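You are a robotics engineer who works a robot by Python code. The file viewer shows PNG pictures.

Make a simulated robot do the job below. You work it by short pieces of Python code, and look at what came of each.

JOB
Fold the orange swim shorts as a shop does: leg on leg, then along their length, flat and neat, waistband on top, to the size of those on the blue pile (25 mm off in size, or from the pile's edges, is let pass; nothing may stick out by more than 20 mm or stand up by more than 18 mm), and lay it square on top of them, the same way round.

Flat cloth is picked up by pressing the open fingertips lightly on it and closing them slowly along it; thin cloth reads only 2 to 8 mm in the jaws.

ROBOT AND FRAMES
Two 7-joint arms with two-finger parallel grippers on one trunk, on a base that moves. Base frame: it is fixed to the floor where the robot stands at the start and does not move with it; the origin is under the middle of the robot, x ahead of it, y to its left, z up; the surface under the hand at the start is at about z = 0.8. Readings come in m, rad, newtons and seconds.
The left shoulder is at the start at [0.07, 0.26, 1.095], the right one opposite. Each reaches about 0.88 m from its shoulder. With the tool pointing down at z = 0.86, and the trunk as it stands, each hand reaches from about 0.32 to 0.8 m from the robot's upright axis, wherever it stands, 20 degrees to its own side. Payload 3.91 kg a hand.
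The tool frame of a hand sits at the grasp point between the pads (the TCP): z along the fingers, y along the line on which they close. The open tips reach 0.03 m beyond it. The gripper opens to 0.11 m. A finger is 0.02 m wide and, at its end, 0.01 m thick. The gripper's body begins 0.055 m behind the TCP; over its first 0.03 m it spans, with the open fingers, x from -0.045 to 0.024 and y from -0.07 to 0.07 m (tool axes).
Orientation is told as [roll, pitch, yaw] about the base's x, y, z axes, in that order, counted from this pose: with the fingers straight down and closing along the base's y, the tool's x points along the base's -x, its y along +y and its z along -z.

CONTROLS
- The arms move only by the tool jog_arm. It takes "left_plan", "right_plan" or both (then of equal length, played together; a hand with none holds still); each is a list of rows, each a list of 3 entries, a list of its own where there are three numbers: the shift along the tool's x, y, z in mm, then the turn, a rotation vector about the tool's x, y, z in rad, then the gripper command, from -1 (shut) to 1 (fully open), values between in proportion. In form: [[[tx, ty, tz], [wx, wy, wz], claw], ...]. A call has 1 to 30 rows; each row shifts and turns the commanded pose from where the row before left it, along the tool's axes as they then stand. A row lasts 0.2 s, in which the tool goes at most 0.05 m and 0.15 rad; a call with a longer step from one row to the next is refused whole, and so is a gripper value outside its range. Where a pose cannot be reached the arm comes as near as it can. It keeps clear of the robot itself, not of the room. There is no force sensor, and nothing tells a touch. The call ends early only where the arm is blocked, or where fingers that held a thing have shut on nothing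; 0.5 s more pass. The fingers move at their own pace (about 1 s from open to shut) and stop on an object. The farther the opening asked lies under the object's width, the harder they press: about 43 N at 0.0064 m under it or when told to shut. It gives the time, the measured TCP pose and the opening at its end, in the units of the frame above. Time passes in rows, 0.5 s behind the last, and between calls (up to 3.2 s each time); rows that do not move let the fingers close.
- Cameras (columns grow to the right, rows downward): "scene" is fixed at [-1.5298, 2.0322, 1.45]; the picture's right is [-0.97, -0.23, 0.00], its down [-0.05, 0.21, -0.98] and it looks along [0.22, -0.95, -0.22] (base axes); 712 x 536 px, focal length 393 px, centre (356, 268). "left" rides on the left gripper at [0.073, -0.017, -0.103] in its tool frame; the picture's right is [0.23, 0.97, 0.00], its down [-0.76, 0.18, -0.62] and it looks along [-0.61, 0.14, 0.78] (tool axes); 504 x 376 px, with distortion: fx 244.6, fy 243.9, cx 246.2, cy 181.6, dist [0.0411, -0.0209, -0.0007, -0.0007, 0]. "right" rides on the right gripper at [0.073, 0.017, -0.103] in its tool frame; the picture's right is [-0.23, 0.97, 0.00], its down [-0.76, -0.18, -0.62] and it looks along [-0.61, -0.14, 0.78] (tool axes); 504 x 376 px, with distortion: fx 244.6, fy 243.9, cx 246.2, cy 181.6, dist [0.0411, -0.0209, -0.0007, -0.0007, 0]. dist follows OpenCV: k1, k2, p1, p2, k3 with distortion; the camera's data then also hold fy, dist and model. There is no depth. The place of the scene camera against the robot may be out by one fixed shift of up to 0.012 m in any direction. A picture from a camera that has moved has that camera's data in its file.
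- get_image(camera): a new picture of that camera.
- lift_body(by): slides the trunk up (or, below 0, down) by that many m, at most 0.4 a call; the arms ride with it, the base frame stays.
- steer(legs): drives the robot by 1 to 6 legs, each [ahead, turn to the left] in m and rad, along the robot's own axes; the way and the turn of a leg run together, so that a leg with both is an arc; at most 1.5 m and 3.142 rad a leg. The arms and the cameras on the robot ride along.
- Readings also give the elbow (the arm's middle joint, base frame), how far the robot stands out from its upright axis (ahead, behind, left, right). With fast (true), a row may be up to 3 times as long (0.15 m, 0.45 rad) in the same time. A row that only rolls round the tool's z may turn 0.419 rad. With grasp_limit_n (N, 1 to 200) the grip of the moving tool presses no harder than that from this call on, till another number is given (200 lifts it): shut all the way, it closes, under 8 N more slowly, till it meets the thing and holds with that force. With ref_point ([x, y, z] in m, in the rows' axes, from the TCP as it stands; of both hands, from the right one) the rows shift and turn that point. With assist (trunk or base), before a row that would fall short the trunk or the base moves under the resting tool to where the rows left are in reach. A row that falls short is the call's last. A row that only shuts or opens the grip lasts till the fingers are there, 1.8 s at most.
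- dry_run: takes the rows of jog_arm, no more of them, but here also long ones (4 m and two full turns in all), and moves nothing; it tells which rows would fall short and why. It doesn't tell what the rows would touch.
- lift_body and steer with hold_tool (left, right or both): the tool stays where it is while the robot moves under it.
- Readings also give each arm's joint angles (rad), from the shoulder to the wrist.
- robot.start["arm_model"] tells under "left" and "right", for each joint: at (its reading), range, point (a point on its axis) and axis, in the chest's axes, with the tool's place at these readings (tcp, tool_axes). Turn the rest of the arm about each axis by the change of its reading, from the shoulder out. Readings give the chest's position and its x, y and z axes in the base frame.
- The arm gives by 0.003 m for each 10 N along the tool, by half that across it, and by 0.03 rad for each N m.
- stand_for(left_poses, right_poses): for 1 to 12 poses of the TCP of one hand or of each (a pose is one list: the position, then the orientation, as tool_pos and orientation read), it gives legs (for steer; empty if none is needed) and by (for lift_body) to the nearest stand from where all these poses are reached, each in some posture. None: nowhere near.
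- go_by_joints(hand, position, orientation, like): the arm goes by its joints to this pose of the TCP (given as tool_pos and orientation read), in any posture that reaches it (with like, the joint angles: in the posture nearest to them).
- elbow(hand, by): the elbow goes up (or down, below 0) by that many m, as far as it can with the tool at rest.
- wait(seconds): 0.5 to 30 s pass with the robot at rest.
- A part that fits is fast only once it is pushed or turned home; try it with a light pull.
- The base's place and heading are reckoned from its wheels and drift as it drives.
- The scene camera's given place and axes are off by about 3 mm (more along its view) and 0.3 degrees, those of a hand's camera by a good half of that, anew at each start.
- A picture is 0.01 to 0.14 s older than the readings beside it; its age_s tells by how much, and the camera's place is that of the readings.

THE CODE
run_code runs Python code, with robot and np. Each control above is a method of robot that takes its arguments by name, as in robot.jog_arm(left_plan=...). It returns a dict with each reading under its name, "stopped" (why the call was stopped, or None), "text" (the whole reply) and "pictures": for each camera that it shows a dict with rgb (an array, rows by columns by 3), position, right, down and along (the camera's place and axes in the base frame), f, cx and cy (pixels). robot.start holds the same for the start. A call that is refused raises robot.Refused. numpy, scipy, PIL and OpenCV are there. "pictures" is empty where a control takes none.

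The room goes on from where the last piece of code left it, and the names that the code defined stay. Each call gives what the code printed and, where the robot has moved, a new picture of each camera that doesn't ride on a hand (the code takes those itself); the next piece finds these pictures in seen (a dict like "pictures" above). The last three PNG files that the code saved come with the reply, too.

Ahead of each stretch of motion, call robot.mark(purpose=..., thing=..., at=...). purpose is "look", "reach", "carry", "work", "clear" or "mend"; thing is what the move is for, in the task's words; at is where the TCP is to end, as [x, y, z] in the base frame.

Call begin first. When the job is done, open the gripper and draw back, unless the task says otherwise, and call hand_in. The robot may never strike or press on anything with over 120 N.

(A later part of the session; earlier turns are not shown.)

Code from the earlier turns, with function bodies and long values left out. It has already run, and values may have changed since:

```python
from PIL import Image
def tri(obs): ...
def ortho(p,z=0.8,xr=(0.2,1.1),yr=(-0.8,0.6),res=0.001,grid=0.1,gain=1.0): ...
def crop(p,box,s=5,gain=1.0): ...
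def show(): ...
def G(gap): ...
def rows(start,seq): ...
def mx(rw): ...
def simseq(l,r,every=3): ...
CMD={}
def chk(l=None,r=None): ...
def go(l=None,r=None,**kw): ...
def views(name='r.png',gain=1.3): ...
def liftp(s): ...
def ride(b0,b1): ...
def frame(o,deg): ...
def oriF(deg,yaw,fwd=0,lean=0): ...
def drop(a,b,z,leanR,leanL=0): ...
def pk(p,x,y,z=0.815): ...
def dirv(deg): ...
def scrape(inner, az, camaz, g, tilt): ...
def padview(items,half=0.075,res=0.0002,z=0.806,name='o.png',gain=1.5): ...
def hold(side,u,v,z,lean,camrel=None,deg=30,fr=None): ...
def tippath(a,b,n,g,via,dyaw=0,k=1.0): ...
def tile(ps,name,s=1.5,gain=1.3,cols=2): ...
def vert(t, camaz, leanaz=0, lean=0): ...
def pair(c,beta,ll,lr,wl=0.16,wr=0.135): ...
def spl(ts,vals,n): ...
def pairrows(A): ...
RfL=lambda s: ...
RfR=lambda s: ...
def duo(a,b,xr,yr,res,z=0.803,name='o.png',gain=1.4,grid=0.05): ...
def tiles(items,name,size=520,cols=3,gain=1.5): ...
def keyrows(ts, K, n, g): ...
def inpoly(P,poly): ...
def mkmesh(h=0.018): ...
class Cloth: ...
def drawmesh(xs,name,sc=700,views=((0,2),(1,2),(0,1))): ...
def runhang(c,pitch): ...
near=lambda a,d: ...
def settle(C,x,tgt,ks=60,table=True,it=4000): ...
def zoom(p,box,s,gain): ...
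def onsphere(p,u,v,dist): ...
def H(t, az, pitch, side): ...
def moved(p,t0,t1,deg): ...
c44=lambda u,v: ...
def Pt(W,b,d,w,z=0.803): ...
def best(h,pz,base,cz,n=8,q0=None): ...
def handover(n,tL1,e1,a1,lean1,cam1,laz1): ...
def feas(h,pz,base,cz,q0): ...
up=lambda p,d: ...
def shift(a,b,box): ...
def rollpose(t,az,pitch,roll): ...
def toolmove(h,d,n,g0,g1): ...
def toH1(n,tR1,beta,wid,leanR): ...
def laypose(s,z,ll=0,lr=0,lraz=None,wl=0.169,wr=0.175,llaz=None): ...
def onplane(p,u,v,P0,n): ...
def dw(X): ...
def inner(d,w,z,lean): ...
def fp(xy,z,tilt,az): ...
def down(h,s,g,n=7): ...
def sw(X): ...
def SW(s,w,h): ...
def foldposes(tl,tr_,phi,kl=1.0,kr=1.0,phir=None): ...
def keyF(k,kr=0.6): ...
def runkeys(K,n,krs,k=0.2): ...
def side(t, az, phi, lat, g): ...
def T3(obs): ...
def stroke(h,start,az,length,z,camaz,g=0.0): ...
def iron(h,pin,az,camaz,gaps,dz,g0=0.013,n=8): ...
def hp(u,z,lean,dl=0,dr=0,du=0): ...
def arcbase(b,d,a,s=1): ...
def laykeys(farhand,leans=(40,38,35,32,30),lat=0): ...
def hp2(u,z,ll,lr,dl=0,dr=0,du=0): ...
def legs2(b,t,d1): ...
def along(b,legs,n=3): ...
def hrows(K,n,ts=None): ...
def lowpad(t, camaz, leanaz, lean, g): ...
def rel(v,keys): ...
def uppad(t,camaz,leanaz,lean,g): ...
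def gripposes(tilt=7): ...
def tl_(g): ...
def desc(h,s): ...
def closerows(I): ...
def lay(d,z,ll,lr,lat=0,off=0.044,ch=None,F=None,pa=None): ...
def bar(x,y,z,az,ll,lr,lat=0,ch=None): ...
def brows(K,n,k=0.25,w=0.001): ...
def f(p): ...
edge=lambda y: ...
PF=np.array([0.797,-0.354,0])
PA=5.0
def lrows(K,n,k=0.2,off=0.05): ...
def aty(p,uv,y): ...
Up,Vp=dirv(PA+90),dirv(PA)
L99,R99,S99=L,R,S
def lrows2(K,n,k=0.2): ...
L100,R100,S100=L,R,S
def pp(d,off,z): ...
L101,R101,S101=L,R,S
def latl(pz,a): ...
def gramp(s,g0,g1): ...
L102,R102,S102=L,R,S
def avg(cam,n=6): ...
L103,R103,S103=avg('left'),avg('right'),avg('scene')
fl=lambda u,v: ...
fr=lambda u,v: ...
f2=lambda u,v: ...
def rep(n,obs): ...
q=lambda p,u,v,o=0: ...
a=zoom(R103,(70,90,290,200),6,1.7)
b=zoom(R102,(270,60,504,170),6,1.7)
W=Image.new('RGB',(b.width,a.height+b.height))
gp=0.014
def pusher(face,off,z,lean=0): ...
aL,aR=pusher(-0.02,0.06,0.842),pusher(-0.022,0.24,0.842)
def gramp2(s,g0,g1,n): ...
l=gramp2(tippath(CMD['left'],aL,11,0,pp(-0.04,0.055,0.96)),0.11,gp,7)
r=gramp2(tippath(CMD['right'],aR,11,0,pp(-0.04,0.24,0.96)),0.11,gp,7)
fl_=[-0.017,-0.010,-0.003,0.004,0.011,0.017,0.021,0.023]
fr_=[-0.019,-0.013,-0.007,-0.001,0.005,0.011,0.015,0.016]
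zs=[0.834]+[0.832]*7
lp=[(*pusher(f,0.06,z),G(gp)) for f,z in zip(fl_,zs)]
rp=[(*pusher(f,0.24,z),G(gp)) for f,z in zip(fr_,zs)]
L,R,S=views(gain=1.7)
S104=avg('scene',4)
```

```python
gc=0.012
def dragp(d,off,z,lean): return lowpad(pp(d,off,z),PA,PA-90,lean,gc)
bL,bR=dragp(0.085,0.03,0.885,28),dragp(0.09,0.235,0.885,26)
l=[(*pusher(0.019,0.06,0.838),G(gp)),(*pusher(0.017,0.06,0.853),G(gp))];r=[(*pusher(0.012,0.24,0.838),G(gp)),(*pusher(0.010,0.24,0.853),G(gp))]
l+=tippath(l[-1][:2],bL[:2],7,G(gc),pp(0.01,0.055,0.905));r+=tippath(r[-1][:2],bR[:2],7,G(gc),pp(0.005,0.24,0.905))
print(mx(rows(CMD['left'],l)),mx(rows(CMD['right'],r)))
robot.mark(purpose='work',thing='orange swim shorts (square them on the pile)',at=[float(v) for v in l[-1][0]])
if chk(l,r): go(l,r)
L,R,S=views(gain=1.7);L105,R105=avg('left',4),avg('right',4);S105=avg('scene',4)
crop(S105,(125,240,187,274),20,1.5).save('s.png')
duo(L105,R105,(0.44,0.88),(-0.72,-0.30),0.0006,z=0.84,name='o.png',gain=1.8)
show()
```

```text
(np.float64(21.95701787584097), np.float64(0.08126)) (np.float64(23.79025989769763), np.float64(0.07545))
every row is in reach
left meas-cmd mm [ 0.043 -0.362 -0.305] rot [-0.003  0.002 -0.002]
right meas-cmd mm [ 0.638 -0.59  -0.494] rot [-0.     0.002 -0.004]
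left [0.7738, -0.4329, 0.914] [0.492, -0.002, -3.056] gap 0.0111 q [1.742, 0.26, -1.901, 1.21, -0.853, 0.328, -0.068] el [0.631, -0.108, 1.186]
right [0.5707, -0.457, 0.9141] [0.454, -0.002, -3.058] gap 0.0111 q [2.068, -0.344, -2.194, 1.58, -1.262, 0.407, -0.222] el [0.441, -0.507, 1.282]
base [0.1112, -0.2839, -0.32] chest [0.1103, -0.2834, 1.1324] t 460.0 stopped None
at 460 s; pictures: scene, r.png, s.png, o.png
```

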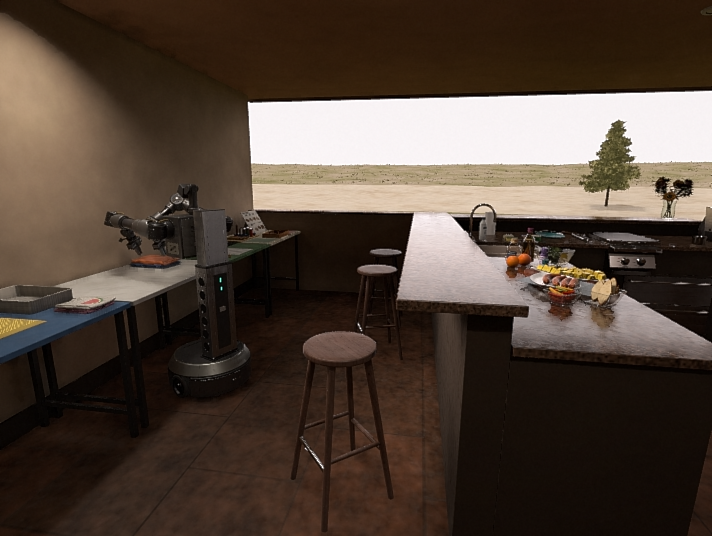

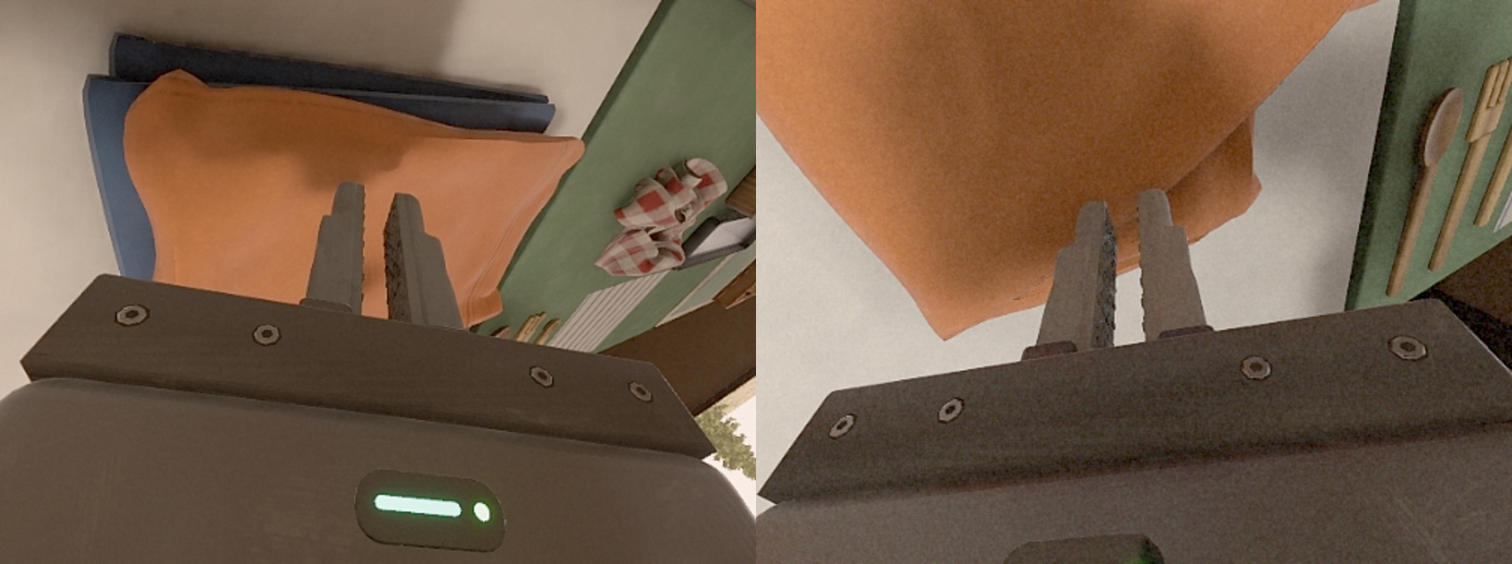

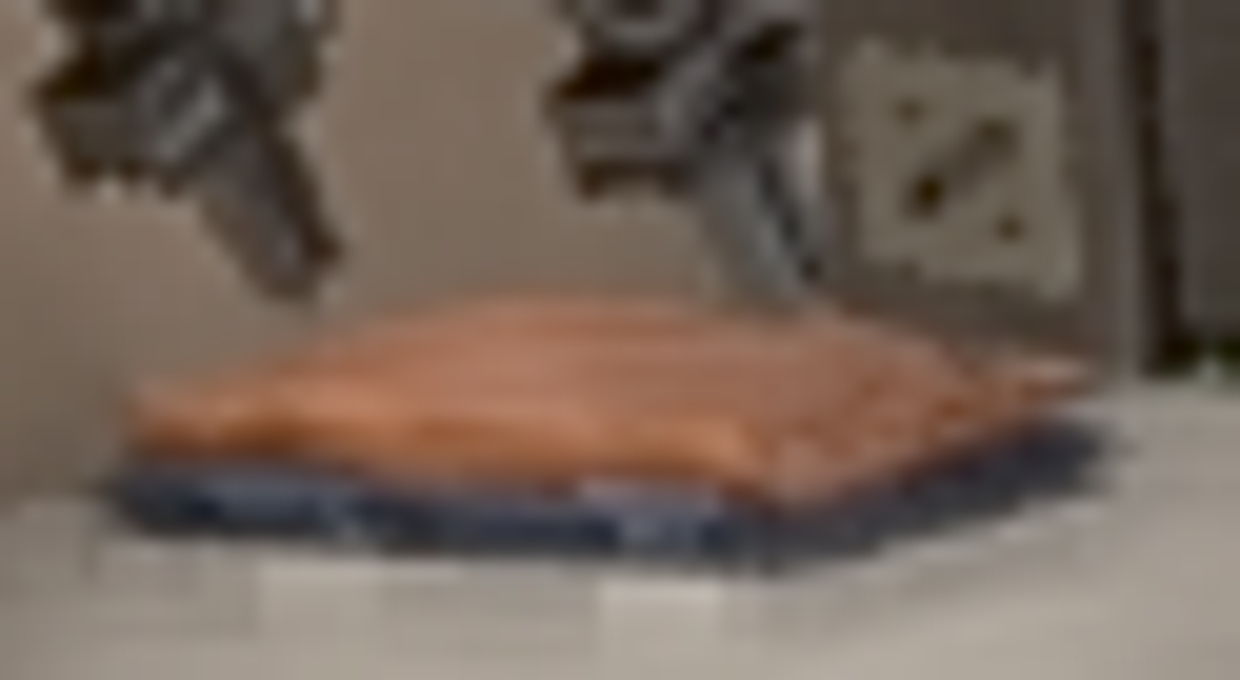

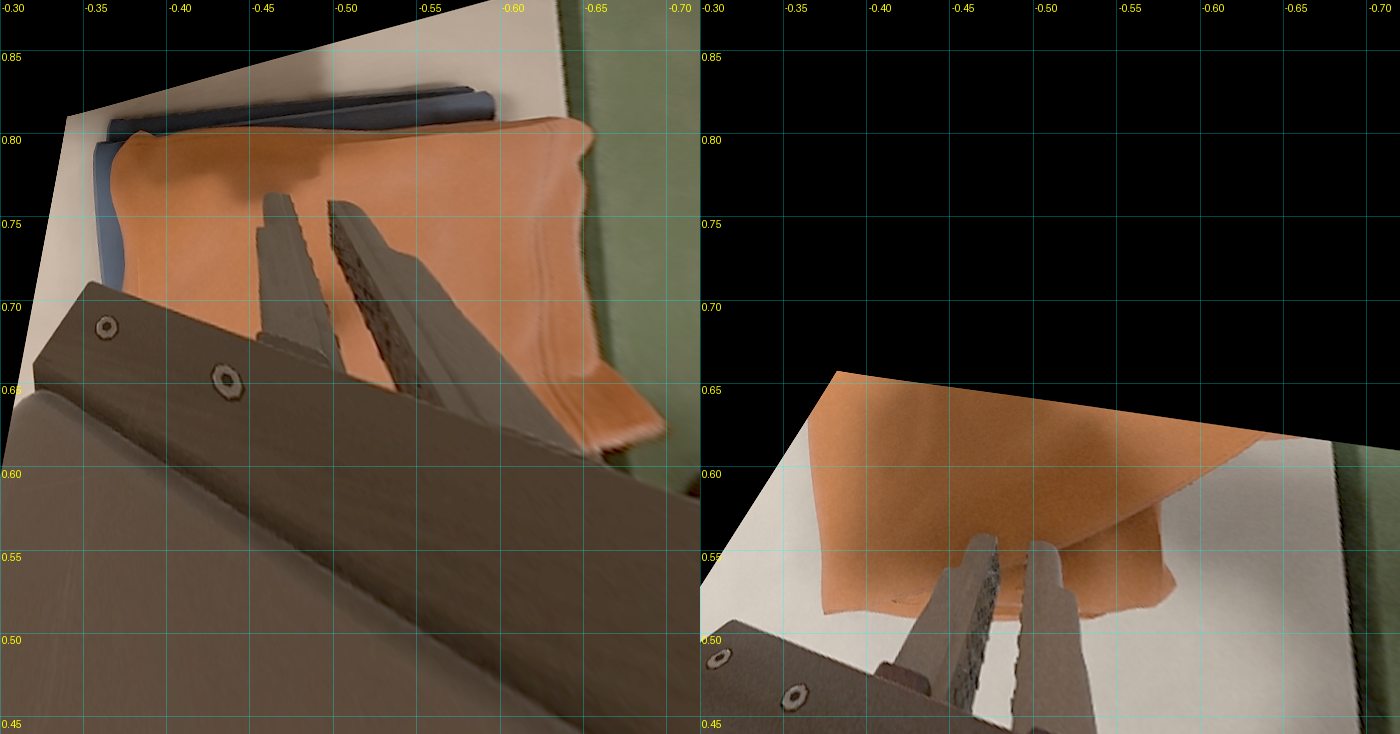

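```python
zl=0.8375;zr=0.8372
l=[dragp(0.086,0.03,z,28) for z in (0.875,0.86,0.848,0.841,zl)];r=[dragp(0.09,0.235,z,26) for z in (0.875,0.86,0.848,0.841,zr)]
go(l,r)
L,R,S=views(gain=1.7);L106,R106=L,R
show()
duo(L,R,(0.44,0.88),(-0.72,-0.30),0.0006,z=0.84,name='s.png',gain=1.8)
```

```text
left meas-cmd mm [-0.644 -0.366  5.895] rot [-0.008 -0.004 -0.002]
right meas-cmd mm [0.438 0.21  5.906] rot [-0.003 -0.007 -0.007]
left [0.7732, -0.4339, 0.8727] [0.497, 0.003, -3.056] gap 0.0105 q [1.663, 0.251, -1.913, 1.18, -0.803, 0.284, -0.101] el [0.633, -0.113, 1.157]
right [0.5705, -0.4562, 0.8727] [0.457, 0.007, -3.061] gap 0.0103 q [1.972, -0.368, -2.241, 1.548, -1.243, 0.335, -0.195] el [0.453, -0.503, 1.25]
base [0.1113, -0.2839, -0.32] chest [0.108, -0.2825, 1.133] t 461.2 stopped None
at 461 s; pictures: scene, r.png, s.png
```

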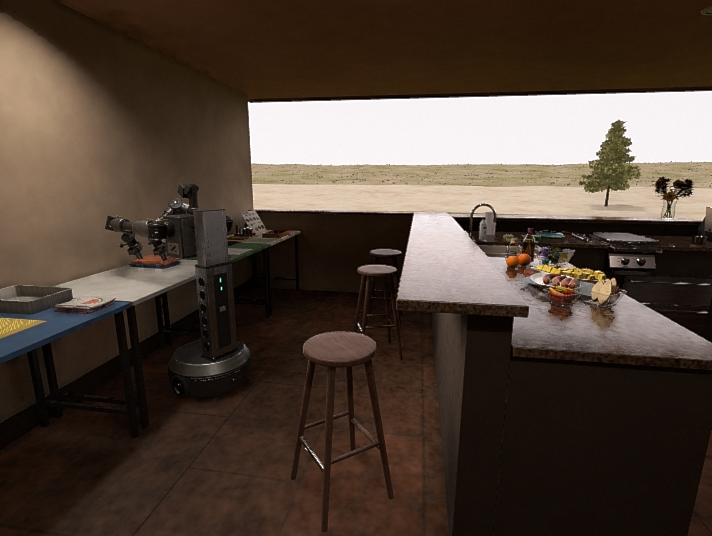

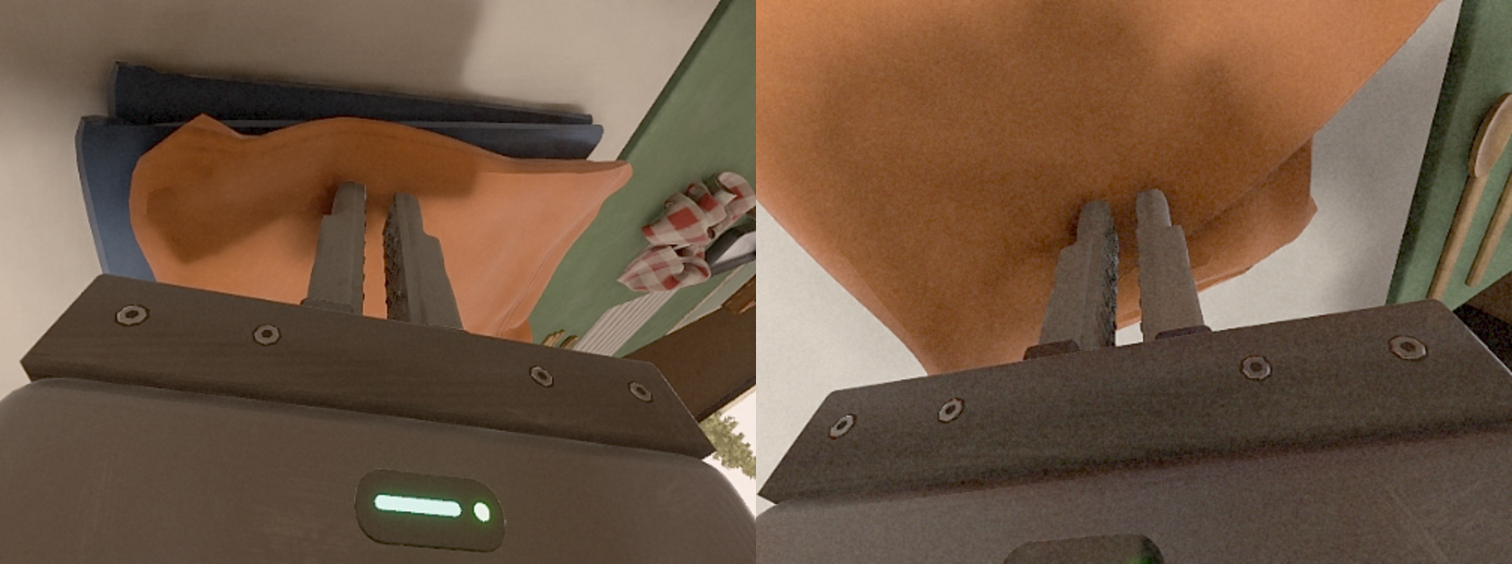

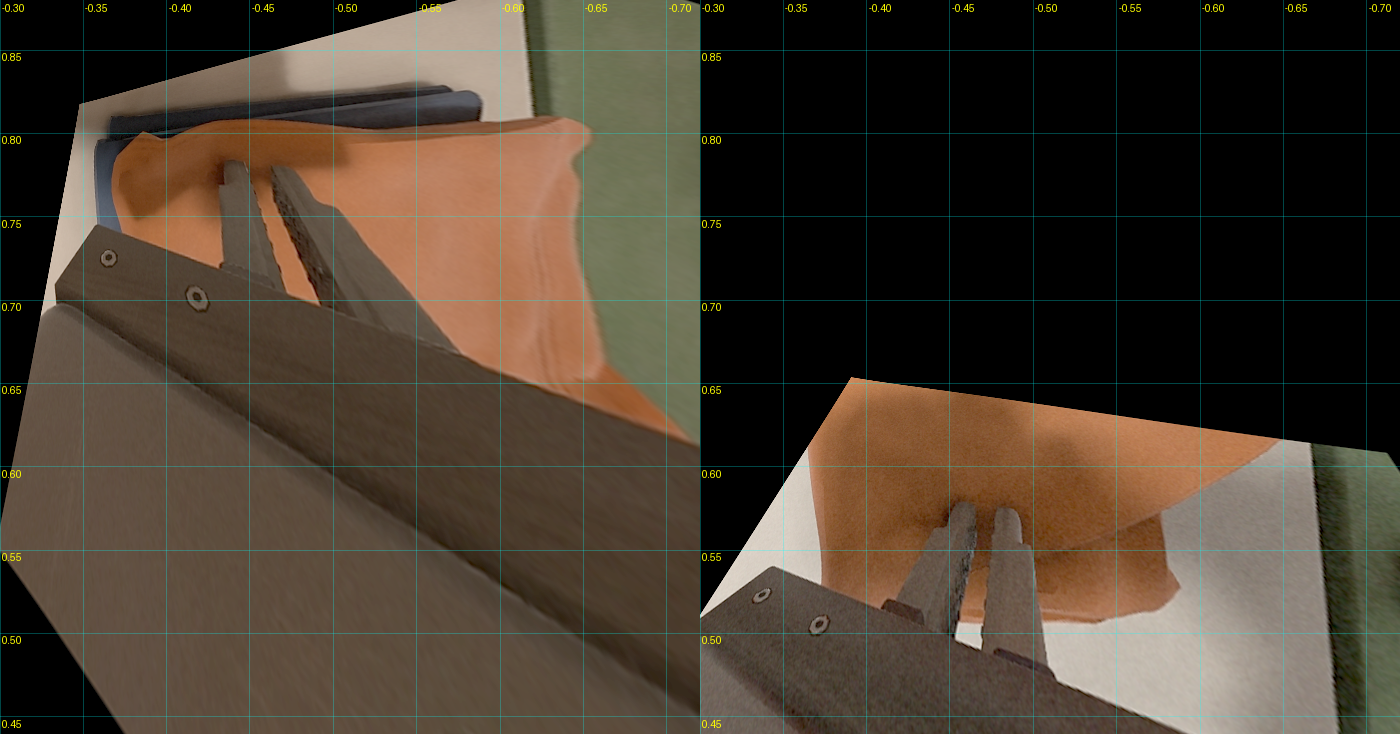

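```python
zl=0.8423;zr=0.8420
ss=[0,0.1,0.28,0.48,0.68,0.86,1.0]
l=[dragp(0.086-0.028*s,0.03,zl,28) for s in ss];r=[dragp(0.09-0.02*s,0.235,zr,26-4*s) for s in ss]
robot.mark(purpose='work',thing='orange swim shorts (square them on the pile)',at=[float(v) for v in l[-1][0]])
if chk(l,r): go(l,r)
L,R,S=views(gain=1.7);L107,R107=L,R;S107=avg('scene',4)
show()
duo(L,R,(0.44,0.88),(-0.72,-0.30),0.0006,z=0.84,name='o.png',gain=1.8)
crop(S107,(125,240,187,274),20,1.5).save('s.png')
```

```text
every row is in reach
left meas-cmd mm [-0.003 -3.259  1.795] rot [-0.01  -0.001 -0.004]
right meas-cmd mm [ 0.399 -1.838  1.437] rot [-0.007 -0.006 -0.004]
left [0.7714, -0.4089, 0.8734] [0.499, 0.0, -3.058] gap 0.0105 q [1.672, 0.33, -1.902, 1.274, -0.805, 0.26, -0.105] el [0.636, -0.083, 1.16]
right [0.5689, -0.4404, 0.8735] [0.391, 0.005, -3.058] gap 0.0105 q [1.984, -0.354, -2.21, 1.562, -1.201, 0.347, -0.176] el [0.452, -0.507, 1.255]
base [0.1113, -0.2839, -0.32] chest [0.1096, -0.284, 1.1326] t 463.2 stopped None
at 463 s; pictures: scene, r.png, o.png, s.png
```

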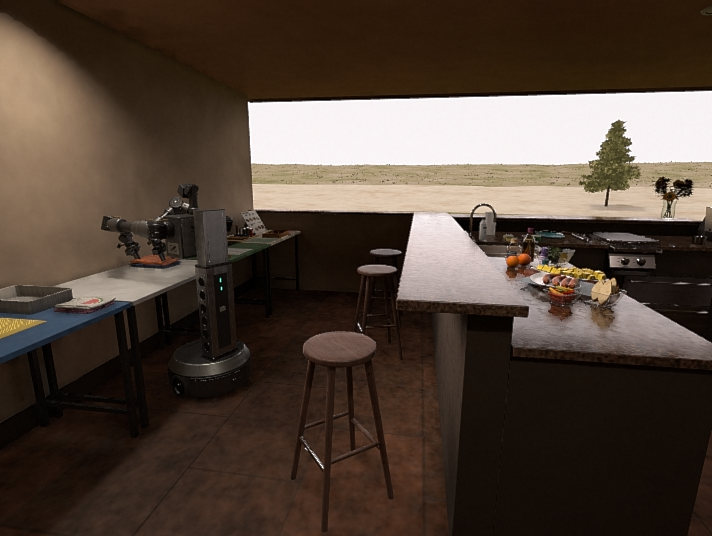

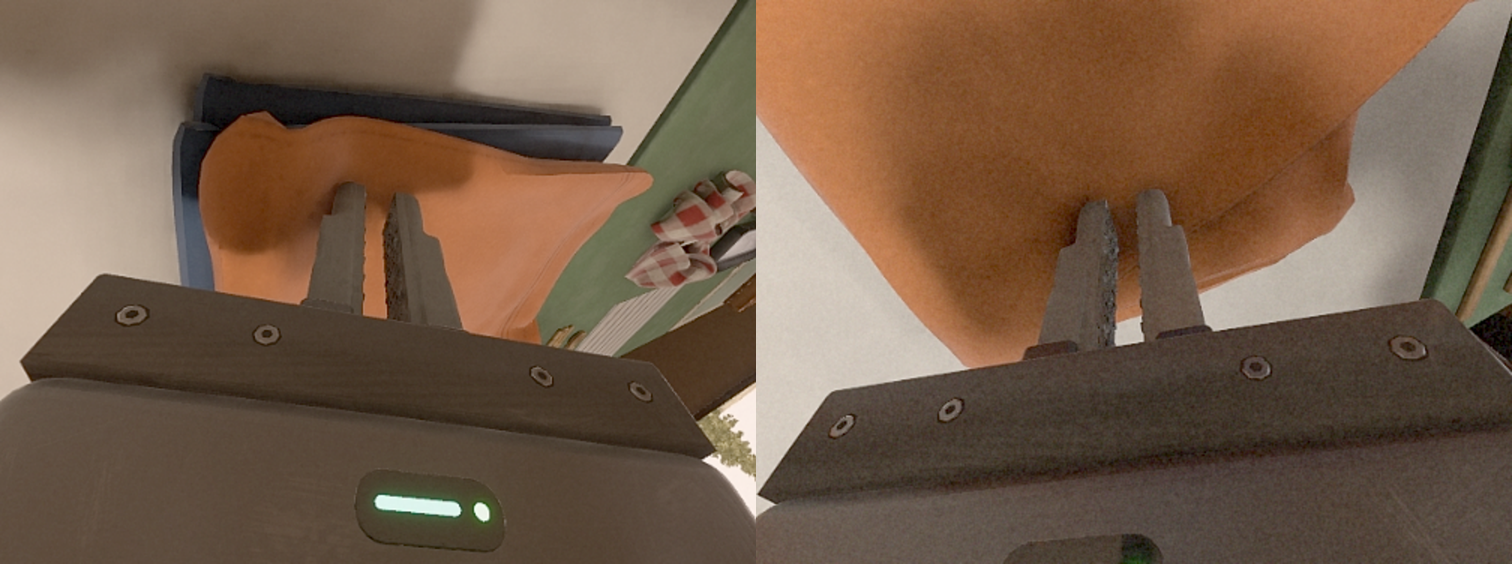

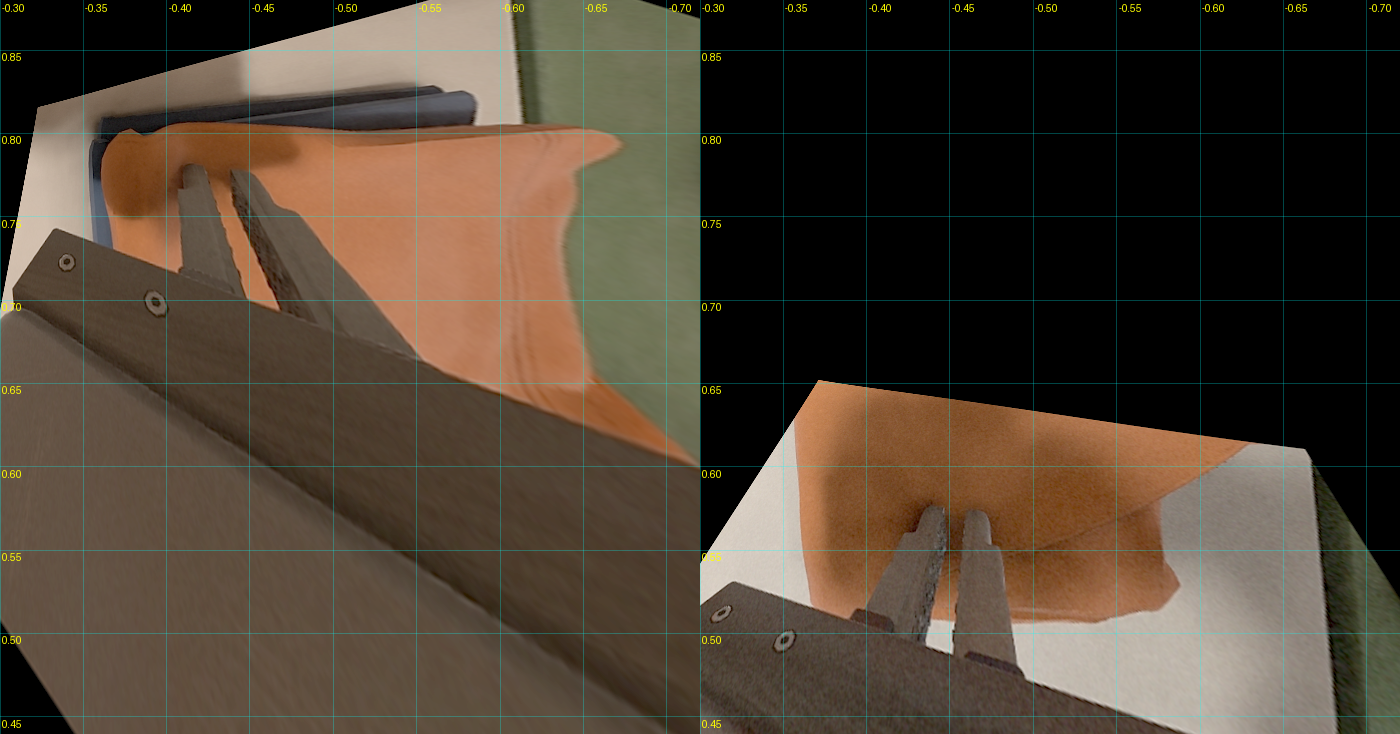

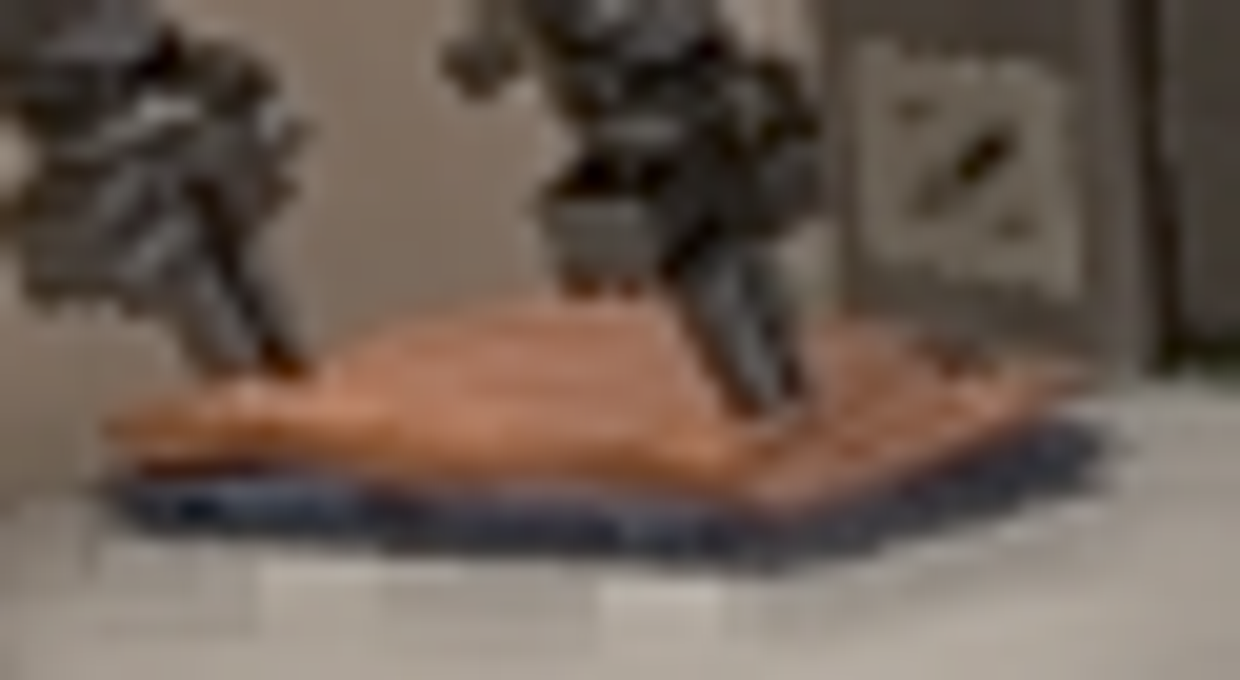

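```python
L107,R107=avg('left',5),avg('right',5)
ims=[zoom(p,b,6,1.5) for p,b in ((L105,(290,60,400,225)),(L106,(320,70,430,235)),(L107,(335,70,445,235)))]
W=Image.new('RGB',(sum(i.width for i in ims),ims[0].height));x=0
for i in ims:W.paste(i,(x,0));x+=i.width
W.save('z.png')
ims=[ortho(p,0.848,(0.58,0.84),(-0.70,-0.52),0.0003,0.02,1.3) for p in (L103,L105,L107)]
W=Image.new('RGB',(sum(i.width for i in ims),ims[0].height));x=0
for i in ims:W.paste(i,(x,0));x+=i.width
W.save('o.png')
for p in (L103,L105,L106,L107):print(np.round(p['position'],3))
```

```text
[ 0.812 -0.404  1.167]
[ 0.841 -0.363  0.996]
[ 0.84  -0.364  0.955]
[ 0.838 -0.339  0.956]
at 463 s; pictures: z.png, o.png
```

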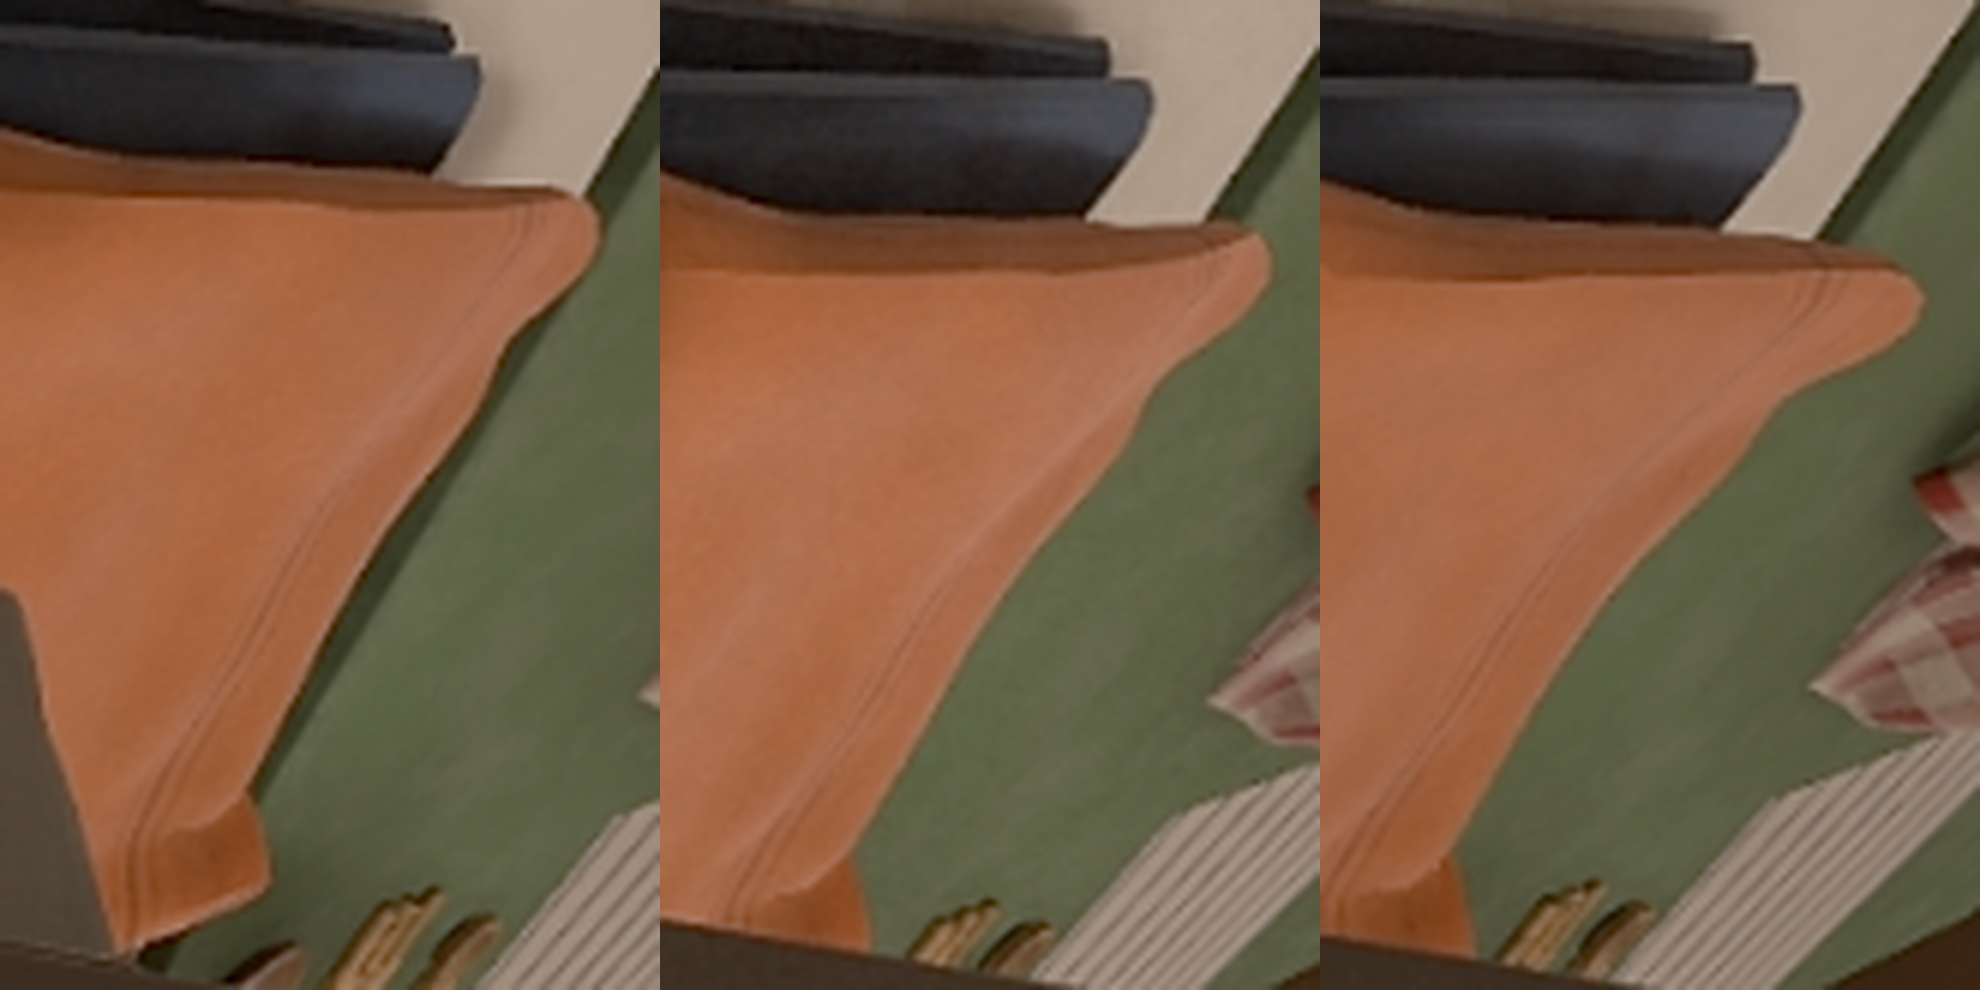

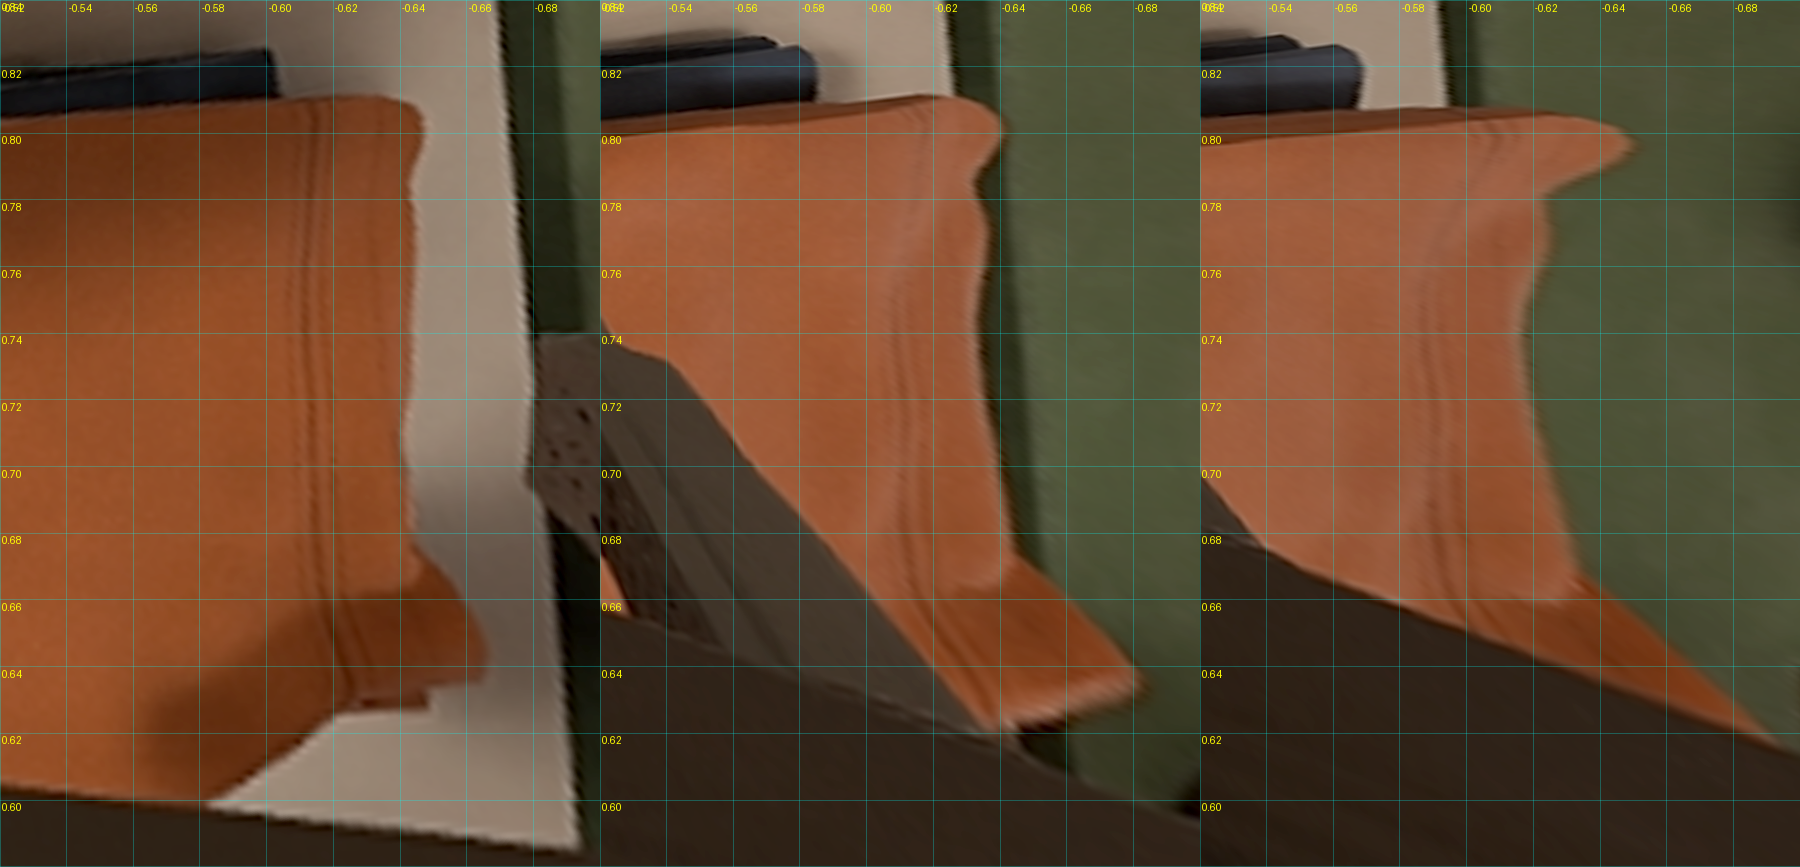

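```python
ss=[0.2,0.5,0.8,1.0,1.0]
l=[dragp(0.058-0.015*s,0.03,0.8426,28) for s in ss];r=[dragp(0.07-0.005*s,0.235,0.8422,22-s) for s in ss]
l+=[dragp(0.044,0.03,0.848,28),dragp(0.046,0.03,0.865,27),dragp(0.052,0.03,0.89,26)];r+=[dragp(0.066,0.235,0.848,21),dragp(0.068,0.235,0.865,20),dragp(0.074,0.235,0.89,19)]
vl2=latl(vert(pp(0.15,0.03,0.97),PA,PA-90,22),12);vr2=latl(vert(pp(0.25,0.20,0.96),PA,PA-90,3),14)
l+=gramp2(tippath(l[-1][:2],vl2,8,0,pp(0.07,0.03,0.95)),gc,0.06,6);r+=gramp2(tippath(r[-1][:2],vr2,8,0,pp(0.11,0.23,0.95)),gc,0.06,6)
print(mx(rows(CMD['left'],l)),mx(rows(CMD['right'],r)));ok=chk(l,r);simseq(l,r,3)
print((vl2[0]+vl2[1]@np.array([0.073,-0.017,-0.103])).round(3))
robot.mark(purpose='work',thing='orange swim shorts (square them on the pile)',at=[float(v) for v in l[3][0]])
if ok:
    go(l[:8],r[:8]);L108,R108=avg('left',3),avg('right',3)
    robot.mark(purpose='look',thing='orange swim shorts on the pile',at=[float(v) for v in l[-1][0]])
    go(l[8:],r[8:])
    L,R,S=views(gain=1.7);L109,R109=avg('left',5),avg('right',5);S109=avg('scene',4)
    show()
    duo(L109,R109,(0.44,0.88),(-0.72,-0.30),0.0006,z=0.845,name='o.png',gain=1.8)
    crop(S109,(125,240,187,274),20,1.5).save('s.png')
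```

```text
(np.float64(25.970192298094368), np.float64(0.031867044105156665)) (np.float64(38.11028232642734), np.float64(0.05350457363627899))
every row is in reach
 0 L 0.000 0.00 [ 1.6   0.36 -1.73  1.26 -0.95  0.18 -0.19] R 0.000 0.00 [ 1.93 -0.33 -2.14  1.55 -1.29  0.3  -0.21] arm 0.073 chest 0.205
 3 L 0.000 0.00 [ 1.58  0.39 -1.68  1.29 -0.99  0.15 -0.22] R 0.000 0.00 [ 1.93 -0.32 -2.13  1.55 -1.28  0.3  -0.21] arm 0.073 chest 0.206
 6 L 0.000 0.00 [ 1.63  0.37 -1.69  1.28 -1.03  0.18 -0.19] R 0.000 0.00 [ 1.99 -0.3  -2.11  1.58 -1.27  0.35 -0.21] arm 0.073 chest 0.204
 9 L 0.000 0.00 [ 1.74  0.32 -1.73  1.27 -1.06  0.22 -0.13] R 0.000 0.00 [ 2.09 -0.16 -2.07  1.69 -1.21  0.35 -0.22] arm 0.073 chest 0.211
12 L 0.000 0.00 [ 1.83  0.2  -1.78  1.21 -1.08  0.21 -0.09] R 0.000 0.00 [ 2.11  0.12 -2.02  1.79 -1.18  0.25 -0.35] arm 0.078 chest 0.232
15 L 0.000 0.00 [ 1.86  0.03 -1.81  1.02 -1.1   0.22 -0.12] R 0.000 0.00 [ 2.06  0.38 -1.98  1.74 -1.17  0.18 -0.62] arm 0.094 chest 0.247
[ 0.821 -0.437  1.1  ]
left meas-cmd mm [ 0.93   0.388 -0.894] rot [-0.     0.002 -0.002]
right meas-cmd mm [ 1.113  0.022 -0.519] rot [0.002 0.    0.001]
left meas-cmd mm [ 0.053 -0.648 -1.108] rot [-0.     0.    -0.006]
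right meas-cmd mm [ 0.407 -0.653 -0.869] rot [ 0.    -0.002  0.   ]
left [0.7735, -0.496, 0.9961] [0.384, 0.209, -3.06] gap 0.0597 q [1.909, 0.019, -1.948, 1.058, -0.986, 0.302, -0.033] el [0.595, -0.192, 1.248]
right [0.6126, -0.6202, 0.9882] [0.052, 0.246, -3.054] gap 0.0605 q [2.162, 0.33, -2.175, 1.758, -0.986, 0.243, -0.562] el [0.363, -0.744, 1.323]
base [0.1112, -0.2839, -0.32] chest [0.1106, -0.2833, 1.1333] t 467.7 stopped None
at 468 s; pictures: scene, r.png, o.png, s.png
```

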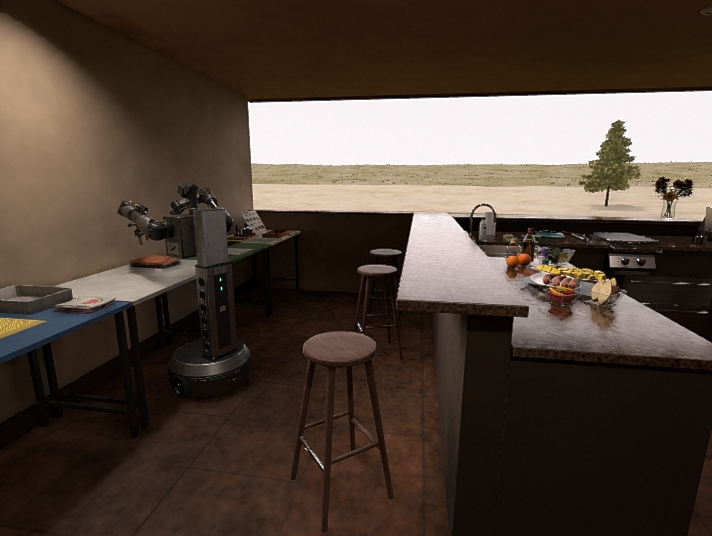

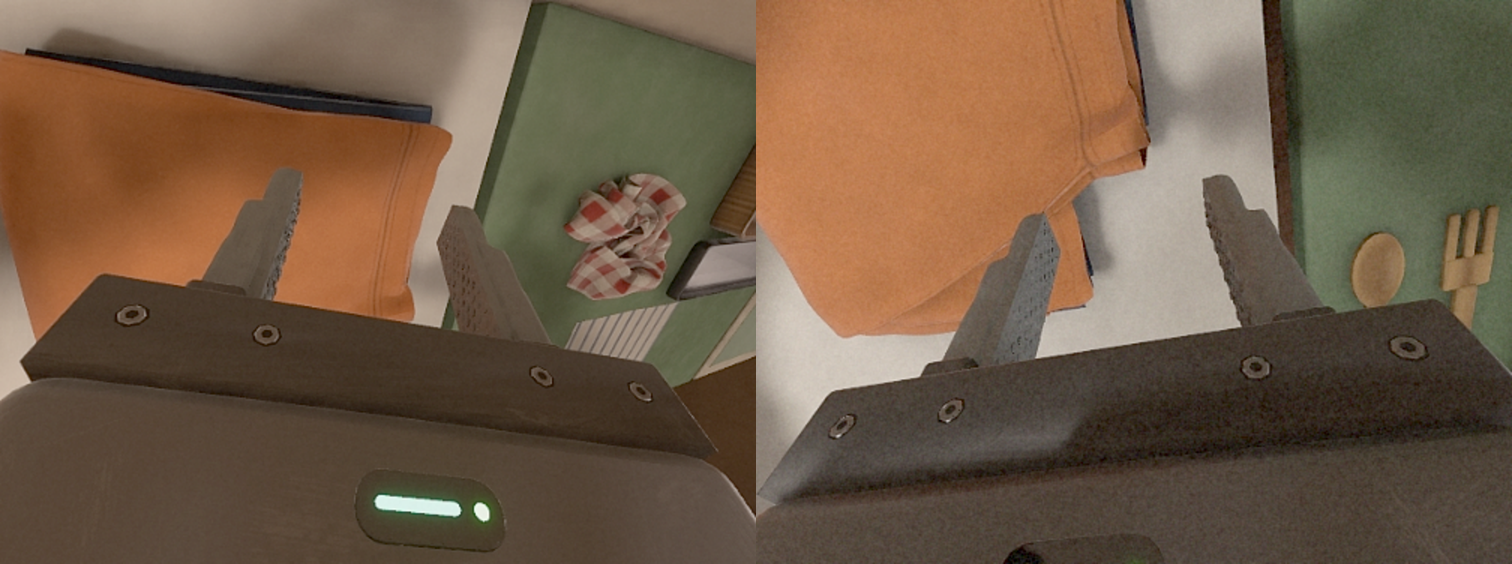

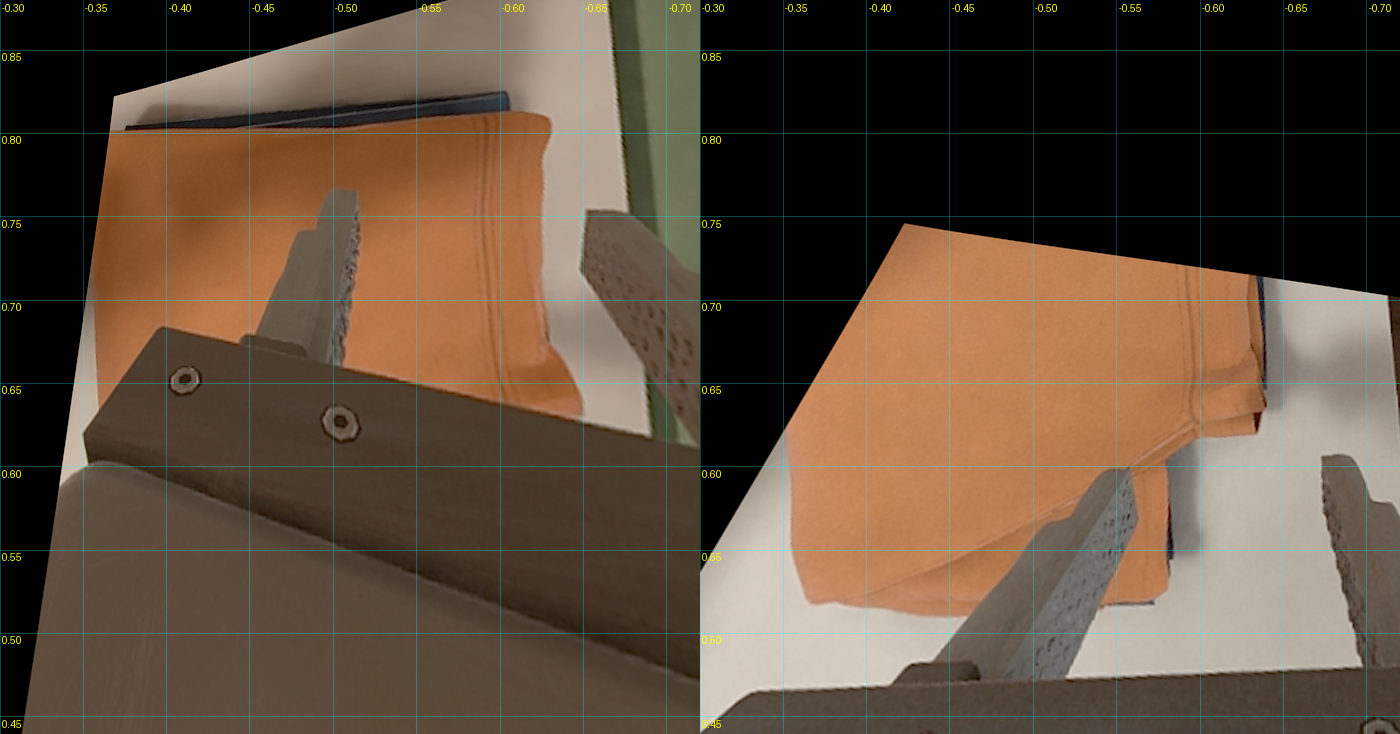

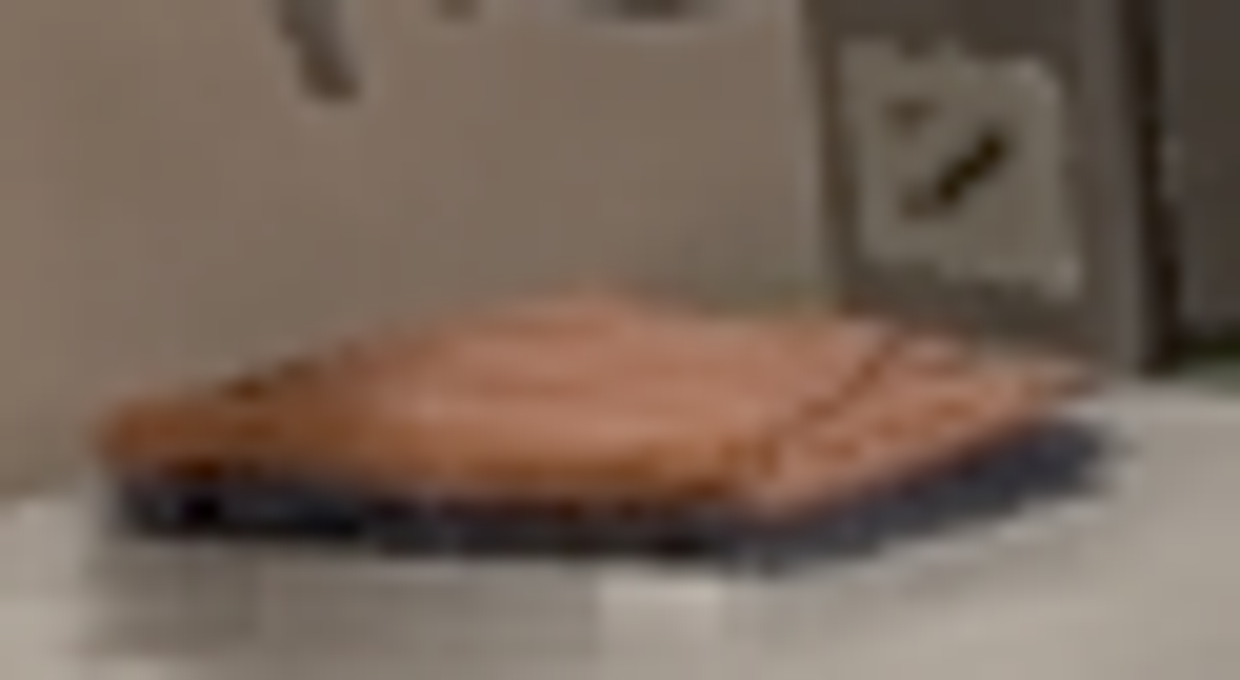

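```python
duo(L108,R108,(0.44,0.88),(-0.72,-0.30),0.0006,z=0.845,name='o.png',gain=1.8)
tile([L108,R108],'r.png',1.5,1.7)
a=zoom(L109,(215,55,315,220),6,1.5);b=zoom(R109,(170,0,280,140),7,1.5);c=zoom(L108,(290,60,400,225),6,1.5)
W=Image.new('RGB',(a.width+b.width+c.width,max(a.height,b.height)));W.paste(a,(0,0));W.paste(b,(a.width,0));W.paste(c,(a.width+b.width,0));W.save('z.png')
for p in (L108,R108,L109,R109):print(np.round(p['position'],3))
```

```text
[ 0.839 -0.334  1.004]
[ 0.642 -0.42   1.023]
[ 0.821 -0.438  1.098]
[ 0.659 -0.628  1.107]
at 468 s; pictures: o.png, r.png
```

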